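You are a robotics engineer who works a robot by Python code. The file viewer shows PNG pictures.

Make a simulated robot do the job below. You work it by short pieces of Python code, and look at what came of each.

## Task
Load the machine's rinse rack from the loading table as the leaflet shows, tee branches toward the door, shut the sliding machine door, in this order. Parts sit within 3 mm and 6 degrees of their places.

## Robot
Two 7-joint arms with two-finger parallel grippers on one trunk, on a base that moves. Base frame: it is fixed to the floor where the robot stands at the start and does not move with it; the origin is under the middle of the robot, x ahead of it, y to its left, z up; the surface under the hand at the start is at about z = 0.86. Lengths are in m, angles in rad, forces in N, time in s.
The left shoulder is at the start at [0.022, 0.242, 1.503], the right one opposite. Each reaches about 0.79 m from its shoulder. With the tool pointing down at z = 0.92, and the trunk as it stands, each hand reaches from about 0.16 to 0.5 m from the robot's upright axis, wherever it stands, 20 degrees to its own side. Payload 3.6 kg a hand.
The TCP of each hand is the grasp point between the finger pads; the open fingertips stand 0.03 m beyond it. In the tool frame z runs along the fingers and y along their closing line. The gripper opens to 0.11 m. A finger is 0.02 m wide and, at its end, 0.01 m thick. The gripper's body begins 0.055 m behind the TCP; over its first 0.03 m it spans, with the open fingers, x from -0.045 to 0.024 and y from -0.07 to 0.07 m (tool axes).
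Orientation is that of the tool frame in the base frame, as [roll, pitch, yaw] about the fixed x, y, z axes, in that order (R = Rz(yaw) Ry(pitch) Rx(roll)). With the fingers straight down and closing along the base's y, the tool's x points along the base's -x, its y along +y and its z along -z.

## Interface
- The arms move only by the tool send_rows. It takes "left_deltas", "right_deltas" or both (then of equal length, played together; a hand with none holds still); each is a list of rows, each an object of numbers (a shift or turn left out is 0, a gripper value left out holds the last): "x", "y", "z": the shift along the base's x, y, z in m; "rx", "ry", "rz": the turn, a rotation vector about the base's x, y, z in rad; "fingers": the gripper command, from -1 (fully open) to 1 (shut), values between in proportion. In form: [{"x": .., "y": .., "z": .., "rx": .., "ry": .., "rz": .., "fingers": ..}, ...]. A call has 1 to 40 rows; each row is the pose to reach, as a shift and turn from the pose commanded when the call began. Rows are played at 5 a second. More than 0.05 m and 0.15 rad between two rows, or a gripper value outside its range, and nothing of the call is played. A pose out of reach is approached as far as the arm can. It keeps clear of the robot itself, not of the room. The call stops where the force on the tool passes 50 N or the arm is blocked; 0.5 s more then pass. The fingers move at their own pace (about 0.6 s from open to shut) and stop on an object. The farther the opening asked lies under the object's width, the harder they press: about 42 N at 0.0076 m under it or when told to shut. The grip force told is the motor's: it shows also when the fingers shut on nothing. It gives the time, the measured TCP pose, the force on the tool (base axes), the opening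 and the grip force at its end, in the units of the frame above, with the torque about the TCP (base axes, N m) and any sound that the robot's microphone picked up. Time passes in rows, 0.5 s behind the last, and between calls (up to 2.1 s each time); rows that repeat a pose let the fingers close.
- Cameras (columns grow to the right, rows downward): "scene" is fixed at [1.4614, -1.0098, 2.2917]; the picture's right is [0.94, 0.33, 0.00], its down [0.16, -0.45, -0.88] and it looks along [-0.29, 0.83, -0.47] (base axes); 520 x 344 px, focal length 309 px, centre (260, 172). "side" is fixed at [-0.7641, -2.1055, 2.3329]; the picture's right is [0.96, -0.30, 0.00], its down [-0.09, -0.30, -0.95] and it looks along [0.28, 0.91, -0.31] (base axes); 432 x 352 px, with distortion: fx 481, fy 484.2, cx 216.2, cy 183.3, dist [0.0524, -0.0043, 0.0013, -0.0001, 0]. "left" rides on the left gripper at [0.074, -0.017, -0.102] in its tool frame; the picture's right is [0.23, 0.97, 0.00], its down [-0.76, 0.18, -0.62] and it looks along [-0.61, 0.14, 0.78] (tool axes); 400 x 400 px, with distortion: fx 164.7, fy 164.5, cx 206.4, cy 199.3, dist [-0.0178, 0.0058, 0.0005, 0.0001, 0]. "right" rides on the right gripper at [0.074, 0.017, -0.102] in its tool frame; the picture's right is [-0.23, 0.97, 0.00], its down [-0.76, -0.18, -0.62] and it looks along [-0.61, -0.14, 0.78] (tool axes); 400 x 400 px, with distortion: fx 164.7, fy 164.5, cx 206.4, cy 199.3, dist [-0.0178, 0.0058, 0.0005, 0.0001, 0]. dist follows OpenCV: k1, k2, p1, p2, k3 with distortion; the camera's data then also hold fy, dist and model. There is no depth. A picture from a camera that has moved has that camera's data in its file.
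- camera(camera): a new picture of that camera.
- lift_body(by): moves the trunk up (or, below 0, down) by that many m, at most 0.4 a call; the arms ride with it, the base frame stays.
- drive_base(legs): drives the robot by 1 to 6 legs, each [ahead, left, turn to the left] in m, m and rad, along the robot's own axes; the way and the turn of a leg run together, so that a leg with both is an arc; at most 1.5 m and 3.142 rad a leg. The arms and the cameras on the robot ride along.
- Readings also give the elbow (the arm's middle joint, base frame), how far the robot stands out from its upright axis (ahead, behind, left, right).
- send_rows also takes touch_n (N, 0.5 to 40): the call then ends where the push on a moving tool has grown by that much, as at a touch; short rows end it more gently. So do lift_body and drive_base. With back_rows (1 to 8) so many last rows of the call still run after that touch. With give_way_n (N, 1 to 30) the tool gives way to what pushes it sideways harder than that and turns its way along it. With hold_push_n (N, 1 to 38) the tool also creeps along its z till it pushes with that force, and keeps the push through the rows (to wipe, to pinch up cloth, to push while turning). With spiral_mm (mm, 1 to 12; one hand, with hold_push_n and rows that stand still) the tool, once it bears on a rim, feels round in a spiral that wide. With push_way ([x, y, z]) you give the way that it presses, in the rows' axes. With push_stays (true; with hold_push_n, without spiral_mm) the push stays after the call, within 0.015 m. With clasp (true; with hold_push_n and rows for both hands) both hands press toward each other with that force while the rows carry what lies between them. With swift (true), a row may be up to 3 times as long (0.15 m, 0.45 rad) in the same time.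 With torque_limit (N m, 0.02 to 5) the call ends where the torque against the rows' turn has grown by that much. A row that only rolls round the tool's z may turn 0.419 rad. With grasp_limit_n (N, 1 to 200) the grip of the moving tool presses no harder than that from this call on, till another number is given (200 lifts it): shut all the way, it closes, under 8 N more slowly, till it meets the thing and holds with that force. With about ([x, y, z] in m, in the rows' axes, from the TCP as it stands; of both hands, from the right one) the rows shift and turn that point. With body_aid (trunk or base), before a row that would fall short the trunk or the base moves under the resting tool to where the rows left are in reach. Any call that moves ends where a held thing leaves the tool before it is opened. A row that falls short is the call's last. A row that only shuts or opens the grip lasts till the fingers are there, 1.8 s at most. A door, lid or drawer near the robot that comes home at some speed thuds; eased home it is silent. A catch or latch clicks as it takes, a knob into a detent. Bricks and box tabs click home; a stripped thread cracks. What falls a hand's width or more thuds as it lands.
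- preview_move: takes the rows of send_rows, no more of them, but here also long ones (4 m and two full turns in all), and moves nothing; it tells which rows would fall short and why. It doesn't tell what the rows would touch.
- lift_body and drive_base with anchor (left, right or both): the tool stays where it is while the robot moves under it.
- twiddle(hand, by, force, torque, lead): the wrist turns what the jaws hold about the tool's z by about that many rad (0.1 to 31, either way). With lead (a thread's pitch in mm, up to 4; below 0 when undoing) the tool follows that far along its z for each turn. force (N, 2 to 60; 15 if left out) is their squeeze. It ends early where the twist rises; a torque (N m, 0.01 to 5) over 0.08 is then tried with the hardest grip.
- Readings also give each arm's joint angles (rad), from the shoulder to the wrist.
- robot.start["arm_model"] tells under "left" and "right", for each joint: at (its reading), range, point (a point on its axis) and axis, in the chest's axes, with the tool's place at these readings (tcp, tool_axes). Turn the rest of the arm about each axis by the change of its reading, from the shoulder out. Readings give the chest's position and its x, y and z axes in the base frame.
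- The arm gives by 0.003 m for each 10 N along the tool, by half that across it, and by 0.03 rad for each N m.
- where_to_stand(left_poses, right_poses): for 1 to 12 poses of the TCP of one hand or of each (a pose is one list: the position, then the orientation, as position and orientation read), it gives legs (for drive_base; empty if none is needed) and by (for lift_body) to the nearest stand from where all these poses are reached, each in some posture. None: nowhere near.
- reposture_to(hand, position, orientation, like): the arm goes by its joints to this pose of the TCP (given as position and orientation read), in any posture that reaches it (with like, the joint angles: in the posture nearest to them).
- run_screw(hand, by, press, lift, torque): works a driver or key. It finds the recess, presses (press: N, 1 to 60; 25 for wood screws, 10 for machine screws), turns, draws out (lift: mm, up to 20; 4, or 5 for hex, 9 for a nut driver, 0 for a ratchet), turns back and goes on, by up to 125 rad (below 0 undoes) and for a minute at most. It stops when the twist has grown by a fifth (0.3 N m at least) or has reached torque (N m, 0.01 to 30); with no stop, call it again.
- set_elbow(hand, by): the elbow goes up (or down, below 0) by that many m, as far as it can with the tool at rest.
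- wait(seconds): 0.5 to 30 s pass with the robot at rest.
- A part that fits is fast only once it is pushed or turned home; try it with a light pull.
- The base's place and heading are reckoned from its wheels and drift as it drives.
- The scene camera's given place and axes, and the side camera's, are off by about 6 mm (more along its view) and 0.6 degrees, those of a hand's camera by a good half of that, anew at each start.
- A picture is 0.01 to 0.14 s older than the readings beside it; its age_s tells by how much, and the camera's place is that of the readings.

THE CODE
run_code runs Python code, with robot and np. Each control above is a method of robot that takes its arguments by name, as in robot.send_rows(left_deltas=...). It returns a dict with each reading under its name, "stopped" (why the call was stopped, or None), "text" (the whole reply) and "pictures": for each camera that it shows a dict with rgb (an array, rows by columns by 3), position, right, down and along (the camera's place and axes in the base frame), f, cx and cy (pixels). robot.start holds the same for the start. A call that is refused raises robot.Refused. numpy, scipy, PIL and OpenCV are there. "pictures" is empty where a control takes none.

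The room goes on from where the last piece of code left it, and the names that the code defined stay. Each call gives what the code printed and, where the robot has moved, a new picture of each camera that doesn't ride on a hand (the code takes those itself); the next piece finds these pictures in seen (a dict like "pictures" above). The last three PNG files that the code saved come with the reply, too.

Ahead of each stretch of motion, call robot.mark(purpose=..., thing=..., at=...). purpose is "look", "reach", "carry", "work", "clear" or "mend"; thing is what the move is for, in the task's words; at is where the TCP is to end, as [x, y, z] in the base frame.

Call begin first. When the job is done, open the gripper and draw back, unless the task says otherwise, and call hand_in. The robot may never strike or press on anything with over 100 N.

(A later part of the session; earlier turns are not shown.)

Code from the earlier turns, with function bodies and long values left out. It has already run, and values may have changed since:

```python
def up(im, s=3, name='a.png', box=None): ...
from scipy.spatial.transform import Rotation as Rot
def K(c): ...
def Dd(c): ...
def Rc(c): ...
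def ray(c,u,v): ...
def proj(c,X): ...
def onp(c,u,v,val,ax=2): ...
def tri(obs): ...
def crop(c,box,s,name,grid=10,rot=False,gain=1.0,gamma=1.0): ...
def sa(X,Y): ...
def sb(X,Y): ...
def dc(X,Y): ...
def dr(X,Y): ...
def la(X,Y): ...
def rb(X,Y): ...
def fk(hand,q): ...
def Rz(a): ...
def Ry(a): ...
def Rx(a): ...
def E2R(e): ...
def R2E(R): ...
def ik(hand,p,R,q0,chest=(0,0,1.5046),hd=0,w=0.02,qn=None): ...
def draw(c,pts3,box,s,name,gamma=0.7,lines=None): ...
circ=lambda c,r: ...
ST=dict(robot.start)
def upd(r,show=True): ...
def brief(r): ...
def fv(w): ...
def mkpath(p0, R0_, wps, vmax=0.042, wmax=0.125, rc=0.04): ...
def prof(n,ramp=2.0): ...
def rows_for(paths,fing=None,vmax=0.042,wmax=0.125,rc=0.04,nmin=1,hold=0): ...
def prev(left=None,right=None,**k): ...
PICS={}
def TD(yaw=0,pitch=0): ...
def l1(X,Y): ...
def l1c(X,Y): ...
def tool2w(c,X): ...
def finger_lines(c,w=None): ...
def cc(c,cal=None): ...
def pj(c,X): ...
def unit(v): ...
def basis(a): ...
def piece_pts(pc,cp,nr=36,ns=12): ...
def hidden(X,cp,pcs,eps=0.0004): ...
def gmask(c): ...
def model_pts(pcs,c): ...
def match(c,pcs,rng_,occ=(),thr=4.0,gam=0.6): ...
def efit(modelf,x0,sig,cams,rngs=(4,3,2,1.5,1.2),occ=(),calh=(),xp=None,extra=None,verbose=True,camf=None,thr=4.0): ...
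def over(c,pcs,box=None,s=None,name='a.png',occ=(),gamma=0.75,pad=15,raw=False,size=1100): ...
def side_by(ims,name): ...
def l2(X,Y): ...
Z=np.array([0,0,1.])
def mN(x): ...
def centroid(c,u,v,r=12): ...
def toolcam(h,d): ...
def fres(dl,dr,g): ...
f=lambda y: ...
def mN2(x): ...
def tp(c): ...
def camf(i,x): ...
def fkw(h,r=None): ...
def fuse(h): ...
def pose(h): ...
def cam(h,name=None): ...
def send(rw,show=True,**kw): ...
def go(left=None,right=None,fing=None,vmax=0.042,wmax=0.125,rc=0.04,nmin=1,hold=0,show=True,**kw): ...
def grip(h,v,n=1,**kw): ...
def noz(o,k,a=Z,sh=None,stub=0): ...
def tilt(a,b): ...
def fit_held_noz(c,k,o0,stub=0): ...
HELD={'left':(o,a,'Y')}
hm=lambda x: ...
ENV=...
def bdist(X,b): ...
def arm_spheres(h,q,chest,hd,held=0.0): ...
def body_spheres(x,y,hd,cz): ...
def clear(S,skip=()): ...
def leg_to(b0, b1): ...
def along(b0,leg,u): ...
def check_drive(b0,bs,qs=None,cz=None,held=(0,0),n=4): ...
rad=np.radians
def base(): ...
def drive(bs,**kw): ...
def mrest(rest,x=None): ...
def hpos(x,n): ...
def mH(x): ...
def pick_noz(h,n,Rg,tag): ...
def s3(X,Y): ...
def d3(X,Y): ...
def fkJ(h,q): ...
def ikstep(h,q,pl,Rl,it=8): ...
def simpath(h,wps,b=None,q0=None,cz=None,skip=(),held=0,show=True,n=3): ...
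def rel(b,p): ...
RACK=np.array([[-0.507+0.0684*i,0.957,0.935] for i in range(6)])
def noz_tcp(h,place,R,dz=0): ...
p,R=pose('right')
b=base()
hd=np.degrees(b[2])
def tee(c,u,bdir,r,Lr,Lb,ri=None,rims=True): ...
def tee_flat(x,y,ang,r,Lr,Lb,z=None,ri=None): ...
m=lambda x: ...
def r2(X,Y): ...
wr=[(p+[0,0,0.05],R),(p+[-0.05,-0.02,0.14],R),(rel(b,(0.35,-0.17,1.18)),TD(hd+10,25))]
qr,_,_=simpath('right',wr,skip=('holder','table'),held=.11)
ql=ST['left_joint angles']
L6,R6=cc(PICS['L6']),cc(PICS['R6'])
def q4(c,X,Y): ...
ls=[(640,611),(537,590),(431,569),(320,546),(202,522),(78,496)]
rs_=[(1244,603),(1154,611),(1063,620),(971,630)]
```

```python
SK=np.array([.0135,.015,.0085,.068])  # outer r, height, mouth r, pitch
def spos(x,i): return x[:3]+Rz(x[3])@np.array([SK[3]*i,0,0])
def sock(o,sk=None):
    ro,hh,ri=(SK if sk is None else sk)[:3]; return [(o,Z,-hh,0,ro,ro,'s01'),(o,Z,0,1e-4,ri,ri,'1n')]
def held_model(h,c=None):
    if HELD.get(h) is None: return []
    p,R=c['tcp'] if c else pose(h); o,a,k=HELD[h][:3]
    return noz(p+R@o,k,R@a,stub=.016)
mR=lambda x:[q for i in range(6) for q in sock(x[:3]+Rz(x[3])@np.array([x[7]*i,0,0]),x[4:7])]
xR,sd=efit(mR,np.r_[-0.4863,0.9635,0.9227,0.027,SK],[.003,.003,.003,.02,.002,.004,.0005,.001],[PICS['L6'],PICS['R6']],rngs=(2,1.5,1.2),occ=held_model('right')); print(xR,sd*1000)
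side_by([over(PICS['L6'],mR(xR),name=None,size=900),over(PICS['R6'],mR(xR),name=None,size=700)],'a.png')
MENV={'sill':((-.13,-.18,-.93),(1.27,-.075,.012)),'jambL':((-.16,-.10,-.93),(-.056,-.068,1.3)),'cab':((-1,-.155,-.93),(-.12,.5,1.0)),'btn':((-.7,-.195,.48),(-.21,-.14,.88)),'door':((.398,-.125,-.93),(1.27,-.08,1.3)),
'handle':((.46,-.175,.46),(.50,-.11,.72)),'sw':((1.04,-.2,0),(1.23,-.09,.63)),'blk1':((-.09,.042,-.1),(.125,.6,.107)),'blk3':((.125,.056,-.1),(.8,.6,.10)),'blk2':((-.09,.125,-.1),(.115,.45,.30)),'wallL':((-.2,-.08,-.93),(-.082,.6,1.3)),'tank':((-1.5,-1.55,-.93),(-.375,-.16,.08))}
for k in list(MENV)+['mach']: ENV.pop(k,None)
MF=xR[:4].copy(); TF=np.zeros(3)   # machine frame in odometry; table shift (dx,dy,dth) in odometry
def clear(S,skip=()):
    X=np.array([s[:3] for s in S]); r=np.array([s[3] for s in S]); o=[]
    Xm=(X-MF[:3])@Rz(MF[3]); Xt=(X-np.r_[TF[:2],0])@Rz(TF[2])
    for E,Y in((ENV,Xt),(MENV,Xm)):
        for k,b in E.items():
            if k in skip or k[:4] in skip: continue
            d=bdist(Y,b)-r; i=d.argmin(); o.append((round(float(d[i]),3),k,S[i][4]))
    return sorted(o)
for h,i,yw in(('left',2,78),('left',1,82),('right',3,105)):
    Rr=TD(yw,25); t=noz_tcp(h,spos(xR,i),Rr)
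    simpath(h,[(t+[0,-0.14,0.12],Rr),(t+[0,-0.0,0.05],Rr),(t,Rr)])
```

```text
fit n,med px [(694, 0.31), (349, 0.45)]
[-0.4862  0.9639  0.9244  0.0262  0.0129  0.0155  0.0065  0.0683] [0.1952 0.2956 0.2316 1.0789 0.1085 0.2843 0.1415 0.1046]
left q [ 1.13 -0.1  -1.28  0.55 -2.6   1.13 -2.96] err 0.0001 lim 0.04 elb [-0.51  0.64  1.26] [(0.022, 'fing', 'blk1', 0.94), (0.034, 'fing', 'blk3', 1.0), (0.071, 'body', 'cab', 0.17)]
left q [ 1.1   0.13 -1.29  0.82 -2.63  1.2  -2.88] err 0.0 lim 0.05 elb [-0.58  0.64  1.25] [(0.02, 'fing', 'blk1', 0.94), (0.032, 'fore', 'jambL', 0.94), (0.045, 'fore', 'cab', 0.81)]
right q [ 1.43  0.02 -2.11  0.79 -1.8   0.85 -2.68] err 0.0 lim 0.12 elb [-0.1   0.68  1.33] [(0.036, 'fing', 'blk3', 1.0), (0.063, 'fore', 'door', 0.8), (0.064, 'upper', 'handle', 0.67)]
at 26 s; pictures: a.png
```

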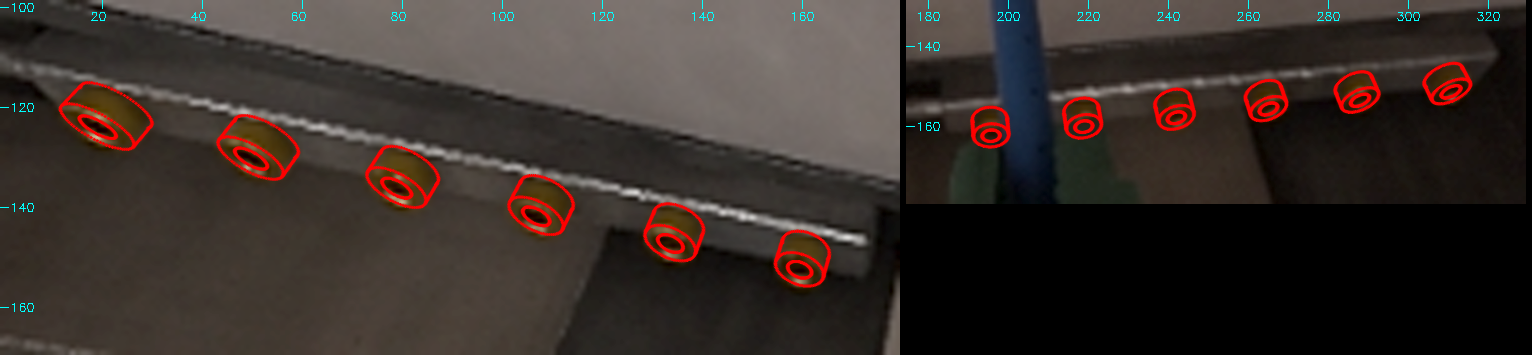

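```python
SK=np.array([.013,.0155,.0066,.068]); xR=xR[:4].copy()
def upright(h,yaw):
    # tool orientation with the held part's axis vertical and the tool leaning toward azimuth yaw
    a=HELD[h][1]; R=TD(yaw,25); v=R@a; ax=np.cross(v,Z); s=np.linalg.norm(ax)
    return (Rot.from_rotvec(ax/s*np.arctan2(s,v@Z)).as_matrix() if s>1e-9 else np.eye(3))@R
HELD['left']=(HELD['left'][0],unit([-0.4222,-0.003,-0.9065]),'Y')
Rr=upright('left',86); t=noz_tcp('left',spos(xR,2),Rr)
wl=[(t+[-0.02,-0.15,0.12],Rr),(t+[0,0,0.045],Rr)]
simpath('left',wl+[(t,Rr)]); prev(left=wl+[(t-[0,0,0.01],Rr)])
robot.mark(purpose='carry',thing='yellow nozzle',at=list(t))
go(left=wl,vmax=0.036)
c=cam('left','L7')
mR=lambda x:[q for i in range(6) for q in sock(spos(x,i))]
xR2,sd=efit(mR,xR,[.004,.004,.003,.02],[c],rngs=(3,2,1.5,1.2),occ=held_model('left')); print(xR2,sd*1000,spos(xR2,2))
over(c,mR(xR2)+held_model('left'),box=(30,20,380,240),s=4)
crop(c,(190,65,240,140),14,'b.png',gamma=.7)
```

```text
left q [ 1.14 -0.14 -1.32  0.5  -2.63  1.15 -2.8 ] err 0.0002 lim 0.04 elb [-0.5   0.64  1.26] [(0.022, 'fing', 'blk1', 0.94), (0.034, 'fing', 'blk3', 1.0), (0.072, 'body', 'cab', 0.17)]
14 rows: every row is in reach
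t 30.2 stopped: None base [-0.32, 0.3454, 1.591] chest z 1.3844 out [0.641, 0.295, 0.298, 0.506]
  left [-0.3528  0.9638  1.0598] [-3.136  0.433 -1.637] F [-0.5, 0.0, -1.1] open 0.0107 42.2 q [ 1.35  0.02 -1.67  0.84 -2.37  1.21 -2.58] elb [-0.54  0.68  1.3 ]
  right [-0.1592  0.7003  1.181 ] [-3.137  0.438 -1.377] F [-0.9, 0.0, 0.2] open 0.0106 42.3 q [ 2.16  0.71 -2.32  2.49 -2.43  1.22 -1.77] elb [0.11 0.61 1.5 ]
  >> left joints allow a turn about the tool's z of: [0.524, -5.76]
fit n,med px [(661, 0.4)]
[-0.4857  0.9625  0.9262  0.0251] [0.0576 0.0996 0.099  0.3793] [-0.3498  0.966   0.9262]
at 30 s; pictures: scene, side, a.png, b.png
```

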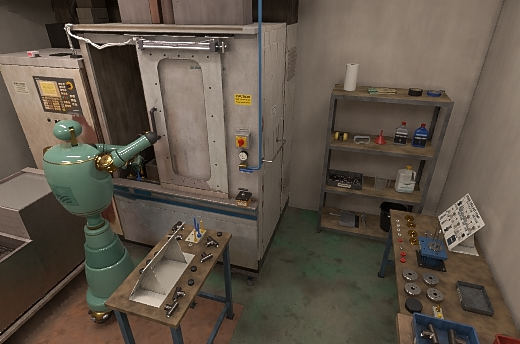

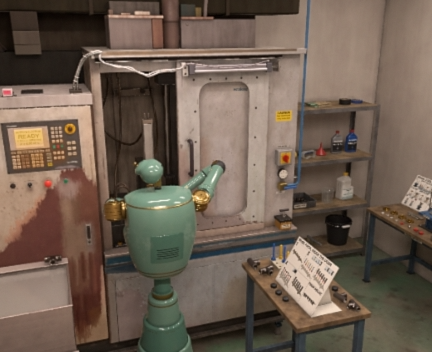

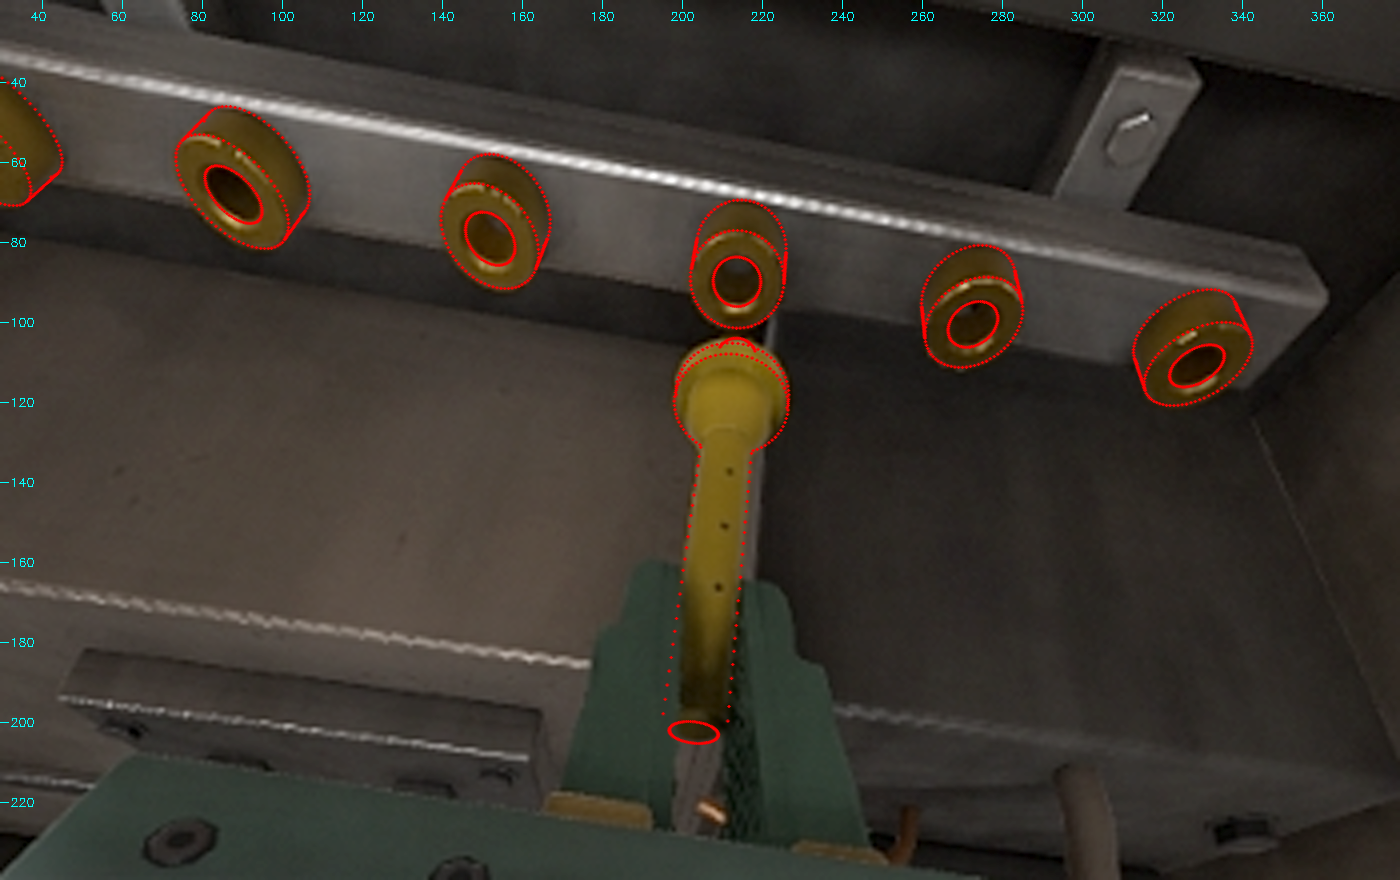

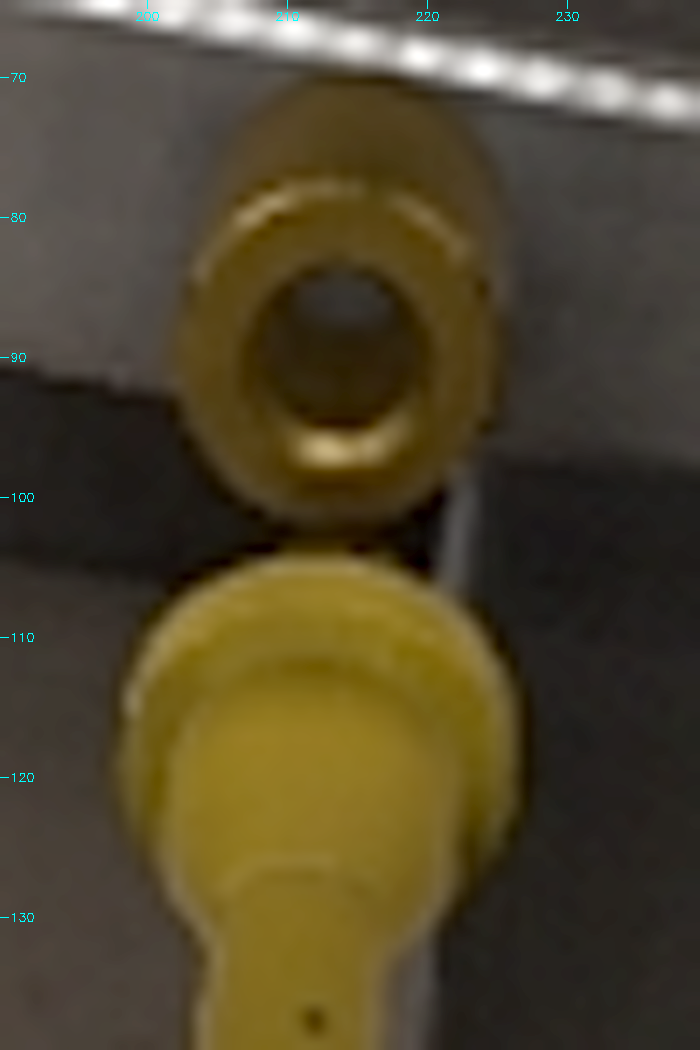

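```python
xR=xR2; MF=xR.copy()
def insert(h,target,clear_h=0.02,over_=0.003,touch=8,vmax=0.005,Rn=None):
    p,R=pose(h); o=HELD[h][0]; Rn=R if Rn is None else Rn; t=target-Rn@o
    print('part offset mm',(p+R@o-target)*1000,'axis',R@HELD[h][1])
    r=go(**{h:[(t+[0,0,clear_h],Rn),(t-[0,0,over_],Rn)]},vmax=vmax,rc=0.003,touch_n=touch)
    p,R=pose(h); print('after mm',(p+R@o-target)*1000, r[h+'_moment']); return r
r=insert('left',spos(xR,2))
c=cam('left','L8'); over(c,mR(xR)+held_model('left'),box=(130,60,300,220),s=6)
```

```text
part offset mm [-2.4893  2.1623 45.2205] axis [-0.0008  0.0018  1.    ]
t 33.0 stopped: stopped in row 12 (left hand): the force on the tool changed by as much as was asked; the commanded pose now lies on the row's line, as far along as the tool got base [-0.32, 0.3454, 1.591] chest z 1.3843 out [0.638, 0.295, 0.297, 0.506]
  left [-0.3505  0.9609  1.0194] [-3.141  0.438 -1.638] F [-1.8, -3.3, -2.0] open 0.0105 41.9 q [ 1.27 -0.04 -1.68  0.72 -2.37  1.12 -2.57] elb [-0.53  0.67  1.28]
  right [-0.1577  0.6995  1.183 ] [-3.137  0.439 -1.377] F [0.1, 0.1, 0.6] open 0.0106 42.1 q [ 2.17  0.72 -2.32  2.49 -2.42  1.22 -1.77] elb [0.11 0.6  1.5 ]
  >> left joints allow a turn about the tool's z of: [0.524, -5.76] | heard: snap | stopped in row 12 (left hand): the force on the tool changed by as much as was asked; the commanded pose now lies on the row's line, as far along as the tool got
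after mm [-0.9625 -0.1434  3.7107] [0.26, 0.12, 0.01]
at 33 s; pictures: scene, side, a.png
```

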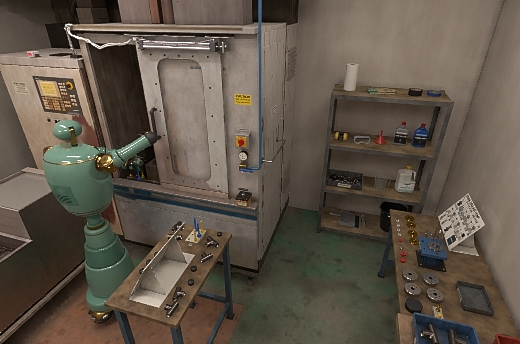

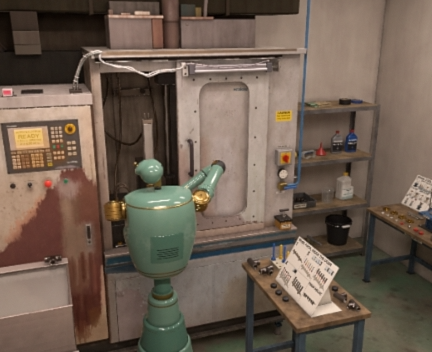

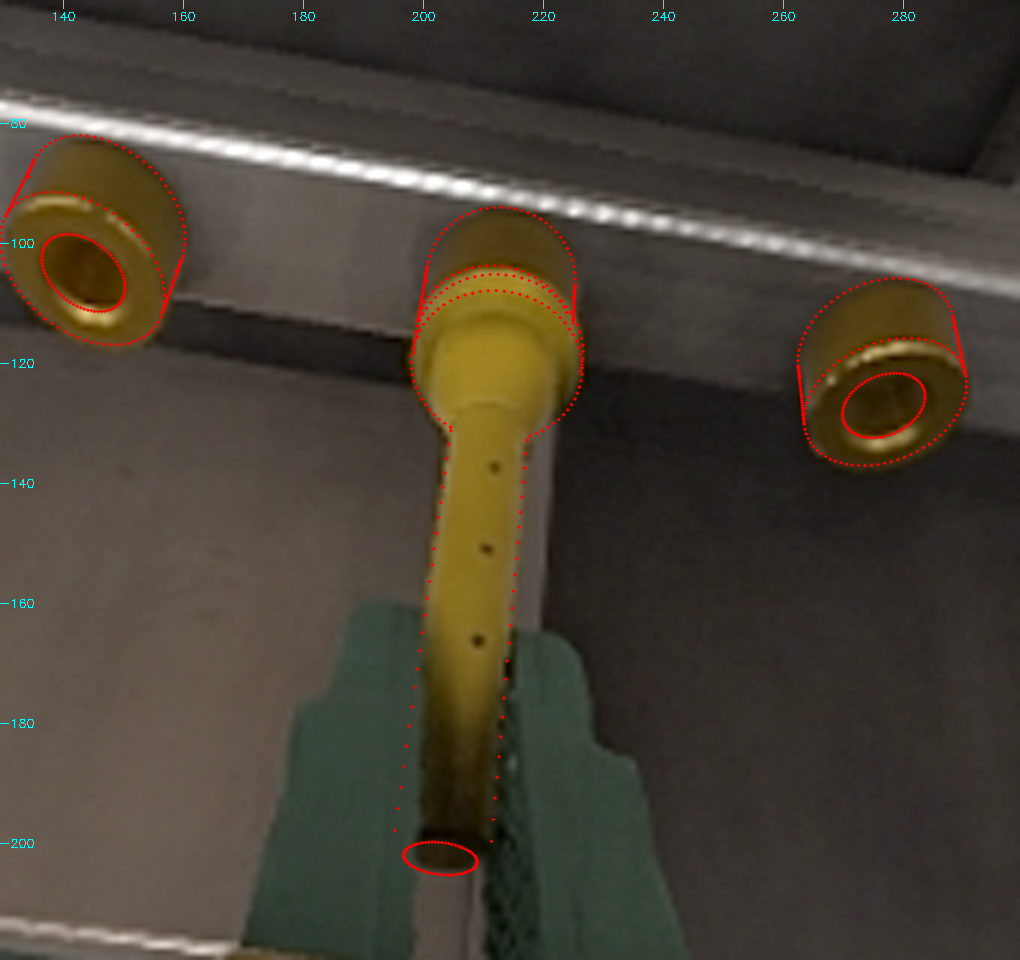

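```python
robot.mark(purpose='work',thing='yellow nozzle',at=list(pose('left')[0]-[0,0,0.004]))
p,R=pose('left')
r=go(left=[(p-[0,0,0.006],R)],vmax=0.0015,hold=2,touch_n=16)
p,R=pose('left'); print((p+R@HELD['left'][0]-spos(xR,2))*1000, r['left_moment'])
c=cam('left','L9')
xx,sd=efit(mR,xR,[.004,.004,.003,.02],[c],rngs=(2,1.5,1.2),occ=held_model('left')); print(xx,spos(xx,2),(p+R@HELD['left'][0]-spos(xx,2))*1000)
side_by([crop(PICS[k],(185,85,240,215),9,None,gamma=.7) for k in('L7','L8','L9')],'a.png')
```

```text
t 35.0 stopped: None base [-0.3201, 0.3454, 1.591] chest z 1.3853 out [0.638, 0.295, 0.298, 0.505]
  left [-0.3506  0.9609  1.0194] [-3.141  0.438 -1.638] F [-2.6, -1.9, 6.3] open 0.0105 42.2 q [ 1.27 -0.04 -1.68  0.71 -2.37  1.11 -2.58] elb [-0.53  0.66  1.28]
  right [-0.158   0.6991  1.1827] [-3.135  0.44  -1.375] F [1.0, -0.3, -0.1] open 0.0106 41.8 q [ 2.17  0.72 -2.32  2.49 -2.42  1.22 -1.77] elb [0.11 0.61 1.5 ]
  >> left joints allow a turn about the tool's z of: [0.524, -5.76]
[-0.9908 -0.1821  3.718 ] [0.03, 0.17, 0.03]
fit n,med px [(544, 0.37)]
[-0.4865  0.9631  0.926   0.0242] [-0.3506  0.9664  0.926 ] [-0.177  -0.6116  3.8738]
at 35 s; pictures: scene, side, a.png
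```

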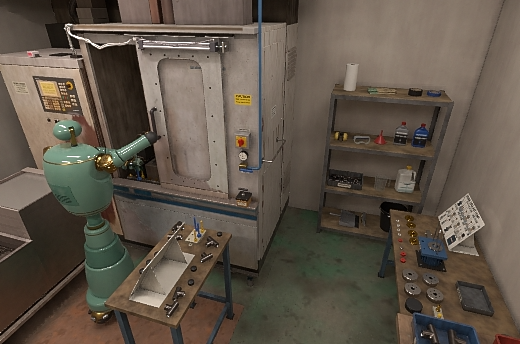

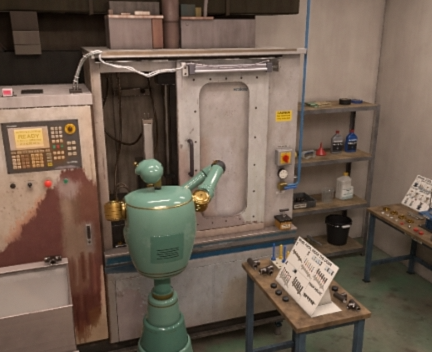

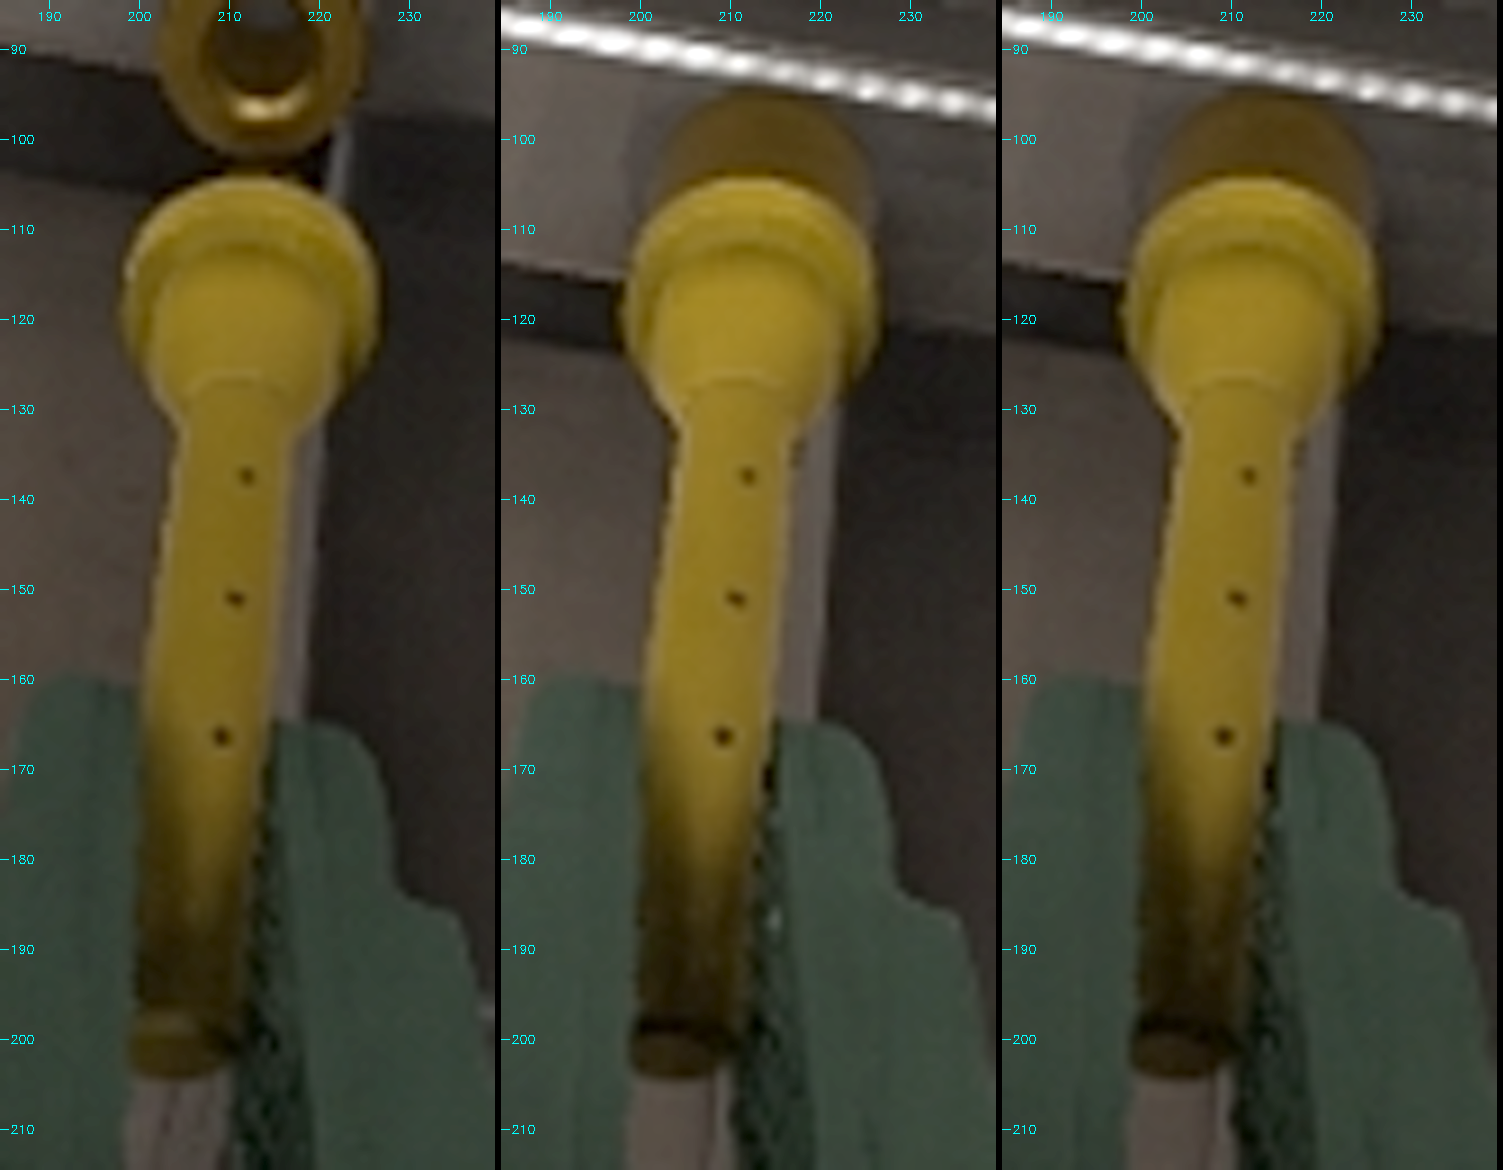

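```python
def go2(left=None,right=None,delay=None,fing=None,vmax=0.04,wmax=0.125,rc=0.03,show=True,dry=False,**kw):
    # each hand at its own pace, one may start some rows later
    rw={}
    for h,w in(('left',left),('right',right)):
        if w:
            r=rows_for({h:w},fing,vmax[h] if isinstance(vmax,dict) else vmax,wmax,rc)[h+'_deltas']; rw[h+'_deltas']=[dict(x=0.0)]*(delay or {}).get(h,0)+r
    n=max(len(v) for v in rw.values())
    for k in rw: rw[k]=rw[k]+[rw[k][-1]]*(n-len(rw[k]))
    if dry:
        qs={h:np.array(ST[h+'_joint angles']) for h in('left','right')}; b=base(); ch=np.array([b[0],b[1],ST['chest position'][2]]); Rb=Rz(b[2]); best=(9,)
        for i in range(n):
            S={}
            for h in qs:
                if h+'_deltas' in rw:
                    l=rw[h+'_deltas'][i]; p,R=pose(h); p=p+[l.get(k,0) for k in'xyz']; R=Rot.from_rotvec([l.get(k,0) for k in('rx','ry','rz')]).as_matrix()@R
                    qs[h],_,_=ikstep(h,qs[h],Rb.T@(p-ch),Rb.T@R)
                S[h]=np.array([s[:4] for s in arm_spheres(h,qs[h],ch,b[2])])
            d=np.linalg.norm(S['left'][:,None,:3]-S['right'][None,:,:3],axis=2)-S['left'][:,None,3]-S['right'][None,:,3]; best=min(best,(round(d.min(),3),i))
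        print(n,'rows; arm gap',best,robot.preview_move(**rw)['text']); return
    assert n<=40,n
    return send(rw,show,**kw)
def CARRY(h,b=None):
    b=base() if b is None else b; hd=np.degrees(b[2])
    return (rel(b,(0.36,0.24,1.17)),TD(hd,25)) if h=='left' else (rel(b,(0.35,-0.19,1.18)),TD(hd+8,25))
p,R=pose('left')
wl=[(p+[0,0,0.06],R),(p+[-0.03,-0.16,0.13],R),CARRY('left')]
Rr=upright('right',103); t=noz_tcp('right',spos(xR,3),Rr)
wr=[(t+[0.02,-0.15,0.12],Rr),(t+[0,0,0.052],Rr)]
simpath('left',wl);simpath('right',wr+[(t,Rr)]); go2(wl,wr,delay={'right':5},dry=True)
robot.mark(purpose='clear',thing='yellow nozzle',at=list(CARRY('left')[0]))
grip('left',fv(0.032),show=False); HELD['left']=None; PLACED={2:'Y'}
cam('left','L10')
p,R=pose('left'); wl=[(p+[0,0,0.06],R),(p+[-0.03,-0.16,0.13],R),CARRY('left')]
robot.mark(purpose='carry',thing='blue nozzle',at=list(t))
go2(wl,wr,delay={'right':5},vmax=0.036)
c=cam('right','R7')
def mR(x):
    p=[]
    for i in range(6):
        p+=sock(spos(x,i))
        if i in PLACED: p+=noz(spos(x,i)+[0,0,ZOFF],PLACED[i])
    return p
ZOFF=0.003
xR2,sd=efit(mR,xR,[.004,.004,.003,.02],[c],rngs=(3,2,1.5,1.2),occ=held_model('right')); print(xR2,sd*1000,spos(xR2,3))
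over(c,mR(xR2)+held_model('right'),box=(30,20,380,240),s=4,gamma=.6)
```

```text
left q [ 1.67  1.11 -1.85  2.44 -2.59  1.58 -2.19] err 0.0001 lim 0.08 elb [-0.83  0.52  1.39] [(0.024, 'fing', 'blk1', 0.06), (0.039, 'fing', 'blk3', 0.06), (0.055, 'upper', 'btn', 0.47)]
right q [ 1.45  0.03 -2.12  0.82 -1.83  0.86 -2.61] err 0.0 lim 0.11 elb [-0.1   0.68  1.33] [(0.036, 'fing', 'blk3', 1.0), (0.062, 'fore', 'door', 0.8), (0.062, 'upper', 'handle', 0.67)]
16 rows; arm gap (np.float64(0.054), 8) every row is in reach
t 40.8 stopped: None base [-0.3201, 0.3454, 1.591] chest z 1.3852 out [0.636, 0.295, 0.575, 0.327]
  left [-0.566   0.7007  1.1663] [-3.141  0.432 -1.557] F [0.1, -0.1, 0.6] open 0.0318 0.0 q [ 1.68  1.12 -1.87  2.47 -2.63  1.59 -2.16] elb [-0.83  0.53  1.39]
  right [-0.2815  0.9599  1.0834] [-3.141  0.435 -1.345] F [-0.5, -0.9, -0.1] open 0.0106 42.3 q [ 1.62  0.1  -2.12  1.05 -1.88  0.93 -2.5 ] elb [-0.08  0.7   1.37]
  >> left joints allow a turn about the tool's z of: [1.222, -5.411] | right joints allow a turn about the tool's z of: [5.934, -0.524]
fit n,med px [(671, 0.4)]
[-0.4853  0.9641  0.9264  0.0226] [0.0636 0.1095 0.1298 0.4579] [-0.2813  0.9687  0.9264]
at 41 s; pictures: scene, side, a.png
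```

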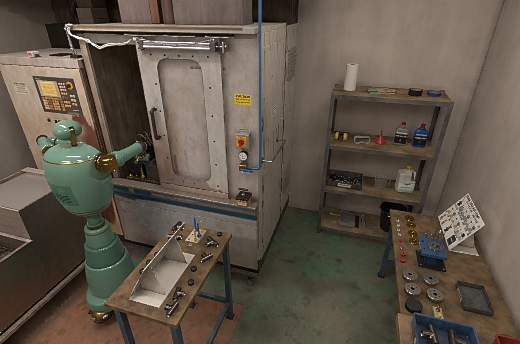

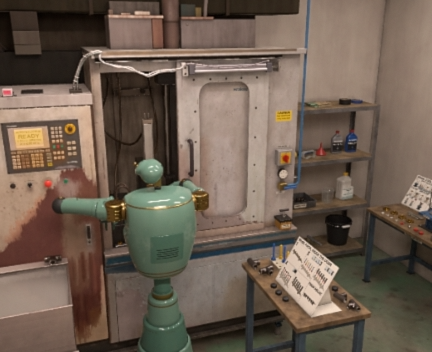

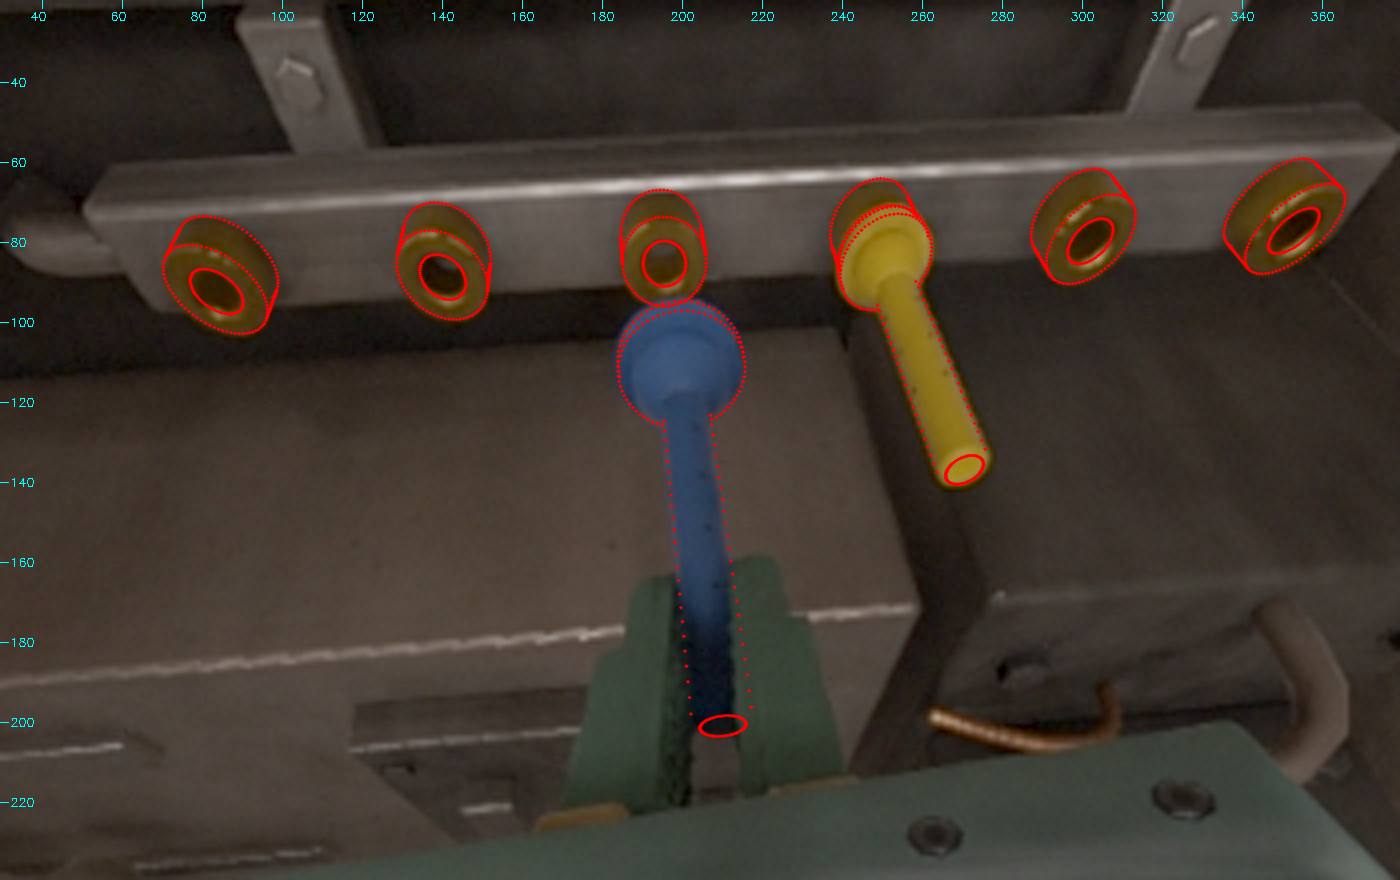

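```python
xR=xR2; MF=xR.copy()
r=insert('right',spos(xR,3),clear_h=0.022,over_=0.006,touch=10)
c=cam('right','R8'); 
xx,sd=efit(mR,xR,[.004,.004,.003,.02],[c],rngs=(2,1.5,1.2),occ=held_model('right')); p,R=pose('right'); print(xx,(p+R@HELD['right'][0]-spos(xx,3))*1000)
over(c,mR(xx)+held_model('right'),box=(120,60,320,220),s=6,gamma=.6)
```

```text
part offset mm [-1.2957 -1.7392 51.7399] axis [-0.0006  0.0033  1.    ]
t 44.0 stopped: stopped in row 13 (right hand): the force on the tool changed by as much as was asked; the commanded pose now lies on the row's line, as far along as the tool got base [-0.32, 0.3454, 1.591] chest z 1.3859 out [0.637, 0.295, 0.576, 0.316]
  left [-0.566   0.6995  1.1673] [-3.139  0.432 -1.557] F [0.2, -0.6, -0.5] open 0.0318 0.0 q [ 1.69  1.12 -1.86  2.48 -2.62  1.59 -2.17] elb [-0.83  0.53  1.39]
  right [-0.281   0.9617  1.0346] [ 3.14   0.437 -1.342] F [-1.9, -5.1, -0.3] open 0.0106 41.7 q [ 1.5   0.07 -2.13  0.93 -1.89  0.85 -2.51] elb [-0.09  0.69  1.34]
  >> right joints allow a turn about the tool's z of: [5.934, -0.524] | heard: snap | stopped in row 13 (right hand): the force on the tool changed by as much as was asked; the commanded pose now lies on the row's line, as far along as the tool got
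after mm [-1.2382 -0.9644  3.3564] [0.12, -0.05, 0.05]
fit n,med px [(606, 0.44)]
[-0.4861  0.9632  0.9259  0.0253] [-0.3997 -0.6523  3.897 ]
at 44 s; pictures: scene, side, a.png
```

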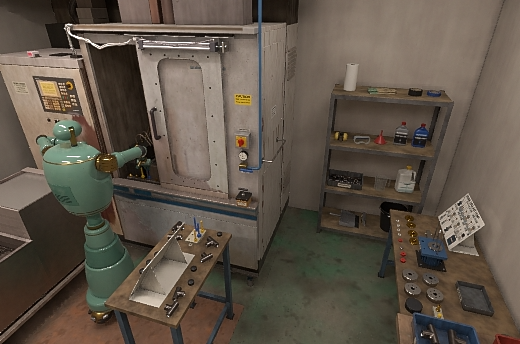

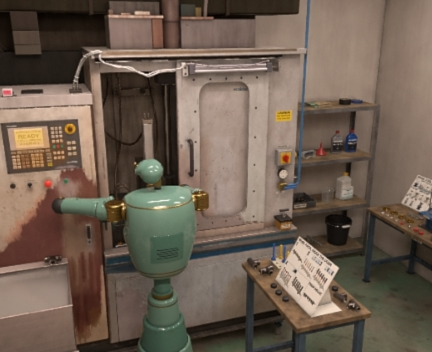

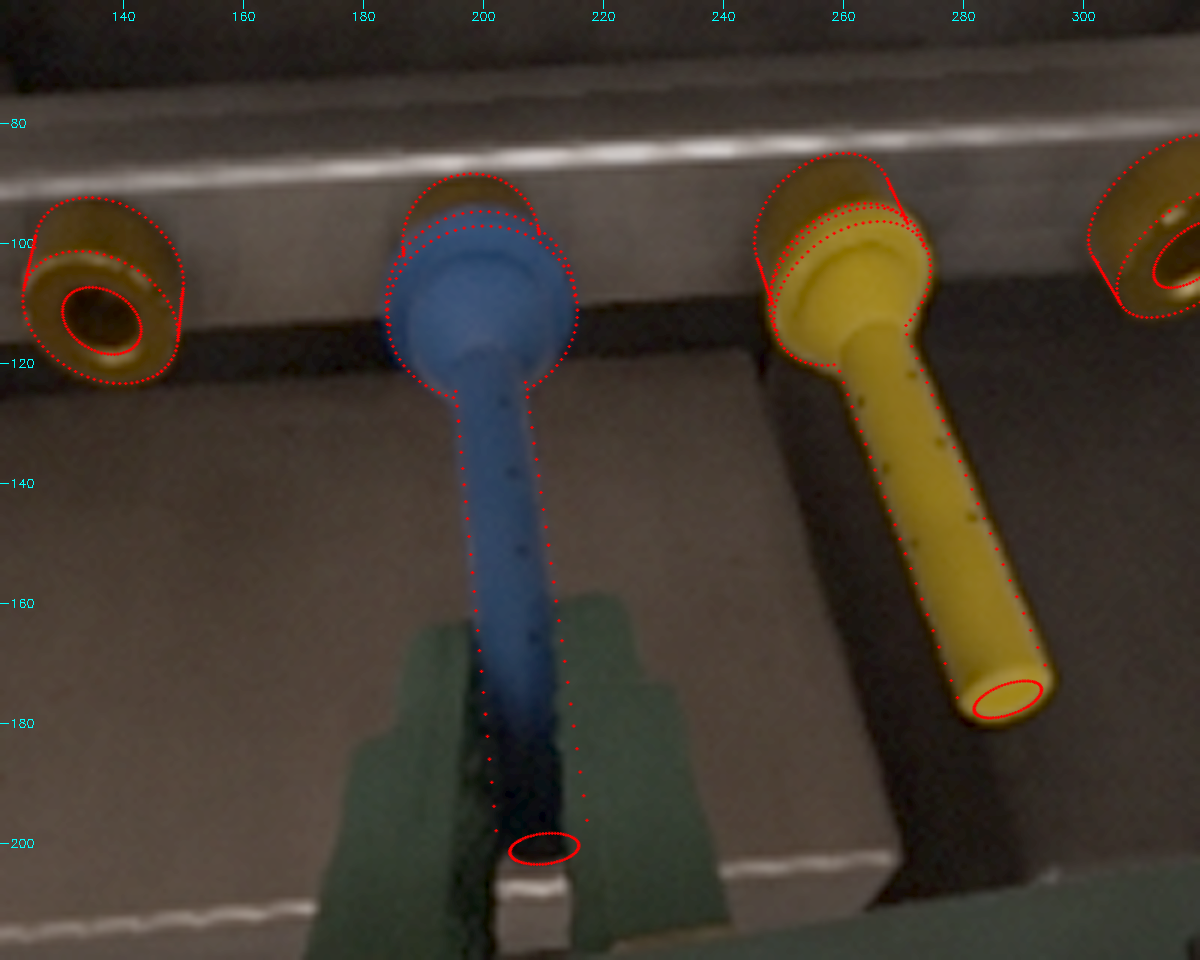

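```python
c=cam('left','L11'); crop(c,(0,60,260,300),6,'a.png',grid=20,gamma=.6)
side_by([crop(PICS['L7'],(200,150,400,290),4,None,grid=20,gamma=.55),crop(PICS['R7'],(200,130,400,290),4,None,grid=20,gamma=.55)],'b.png')
side_by([crop(PICS['L6'],(20,165,190,235),5,None,grid=20,gamma=.55),crop(PICS['R6'],(230,165,370,235),5,None,grid=20,gamma=.55)],'c.png')
```

```text
at 44 s; pictures: a.png, b.png, c.png
```

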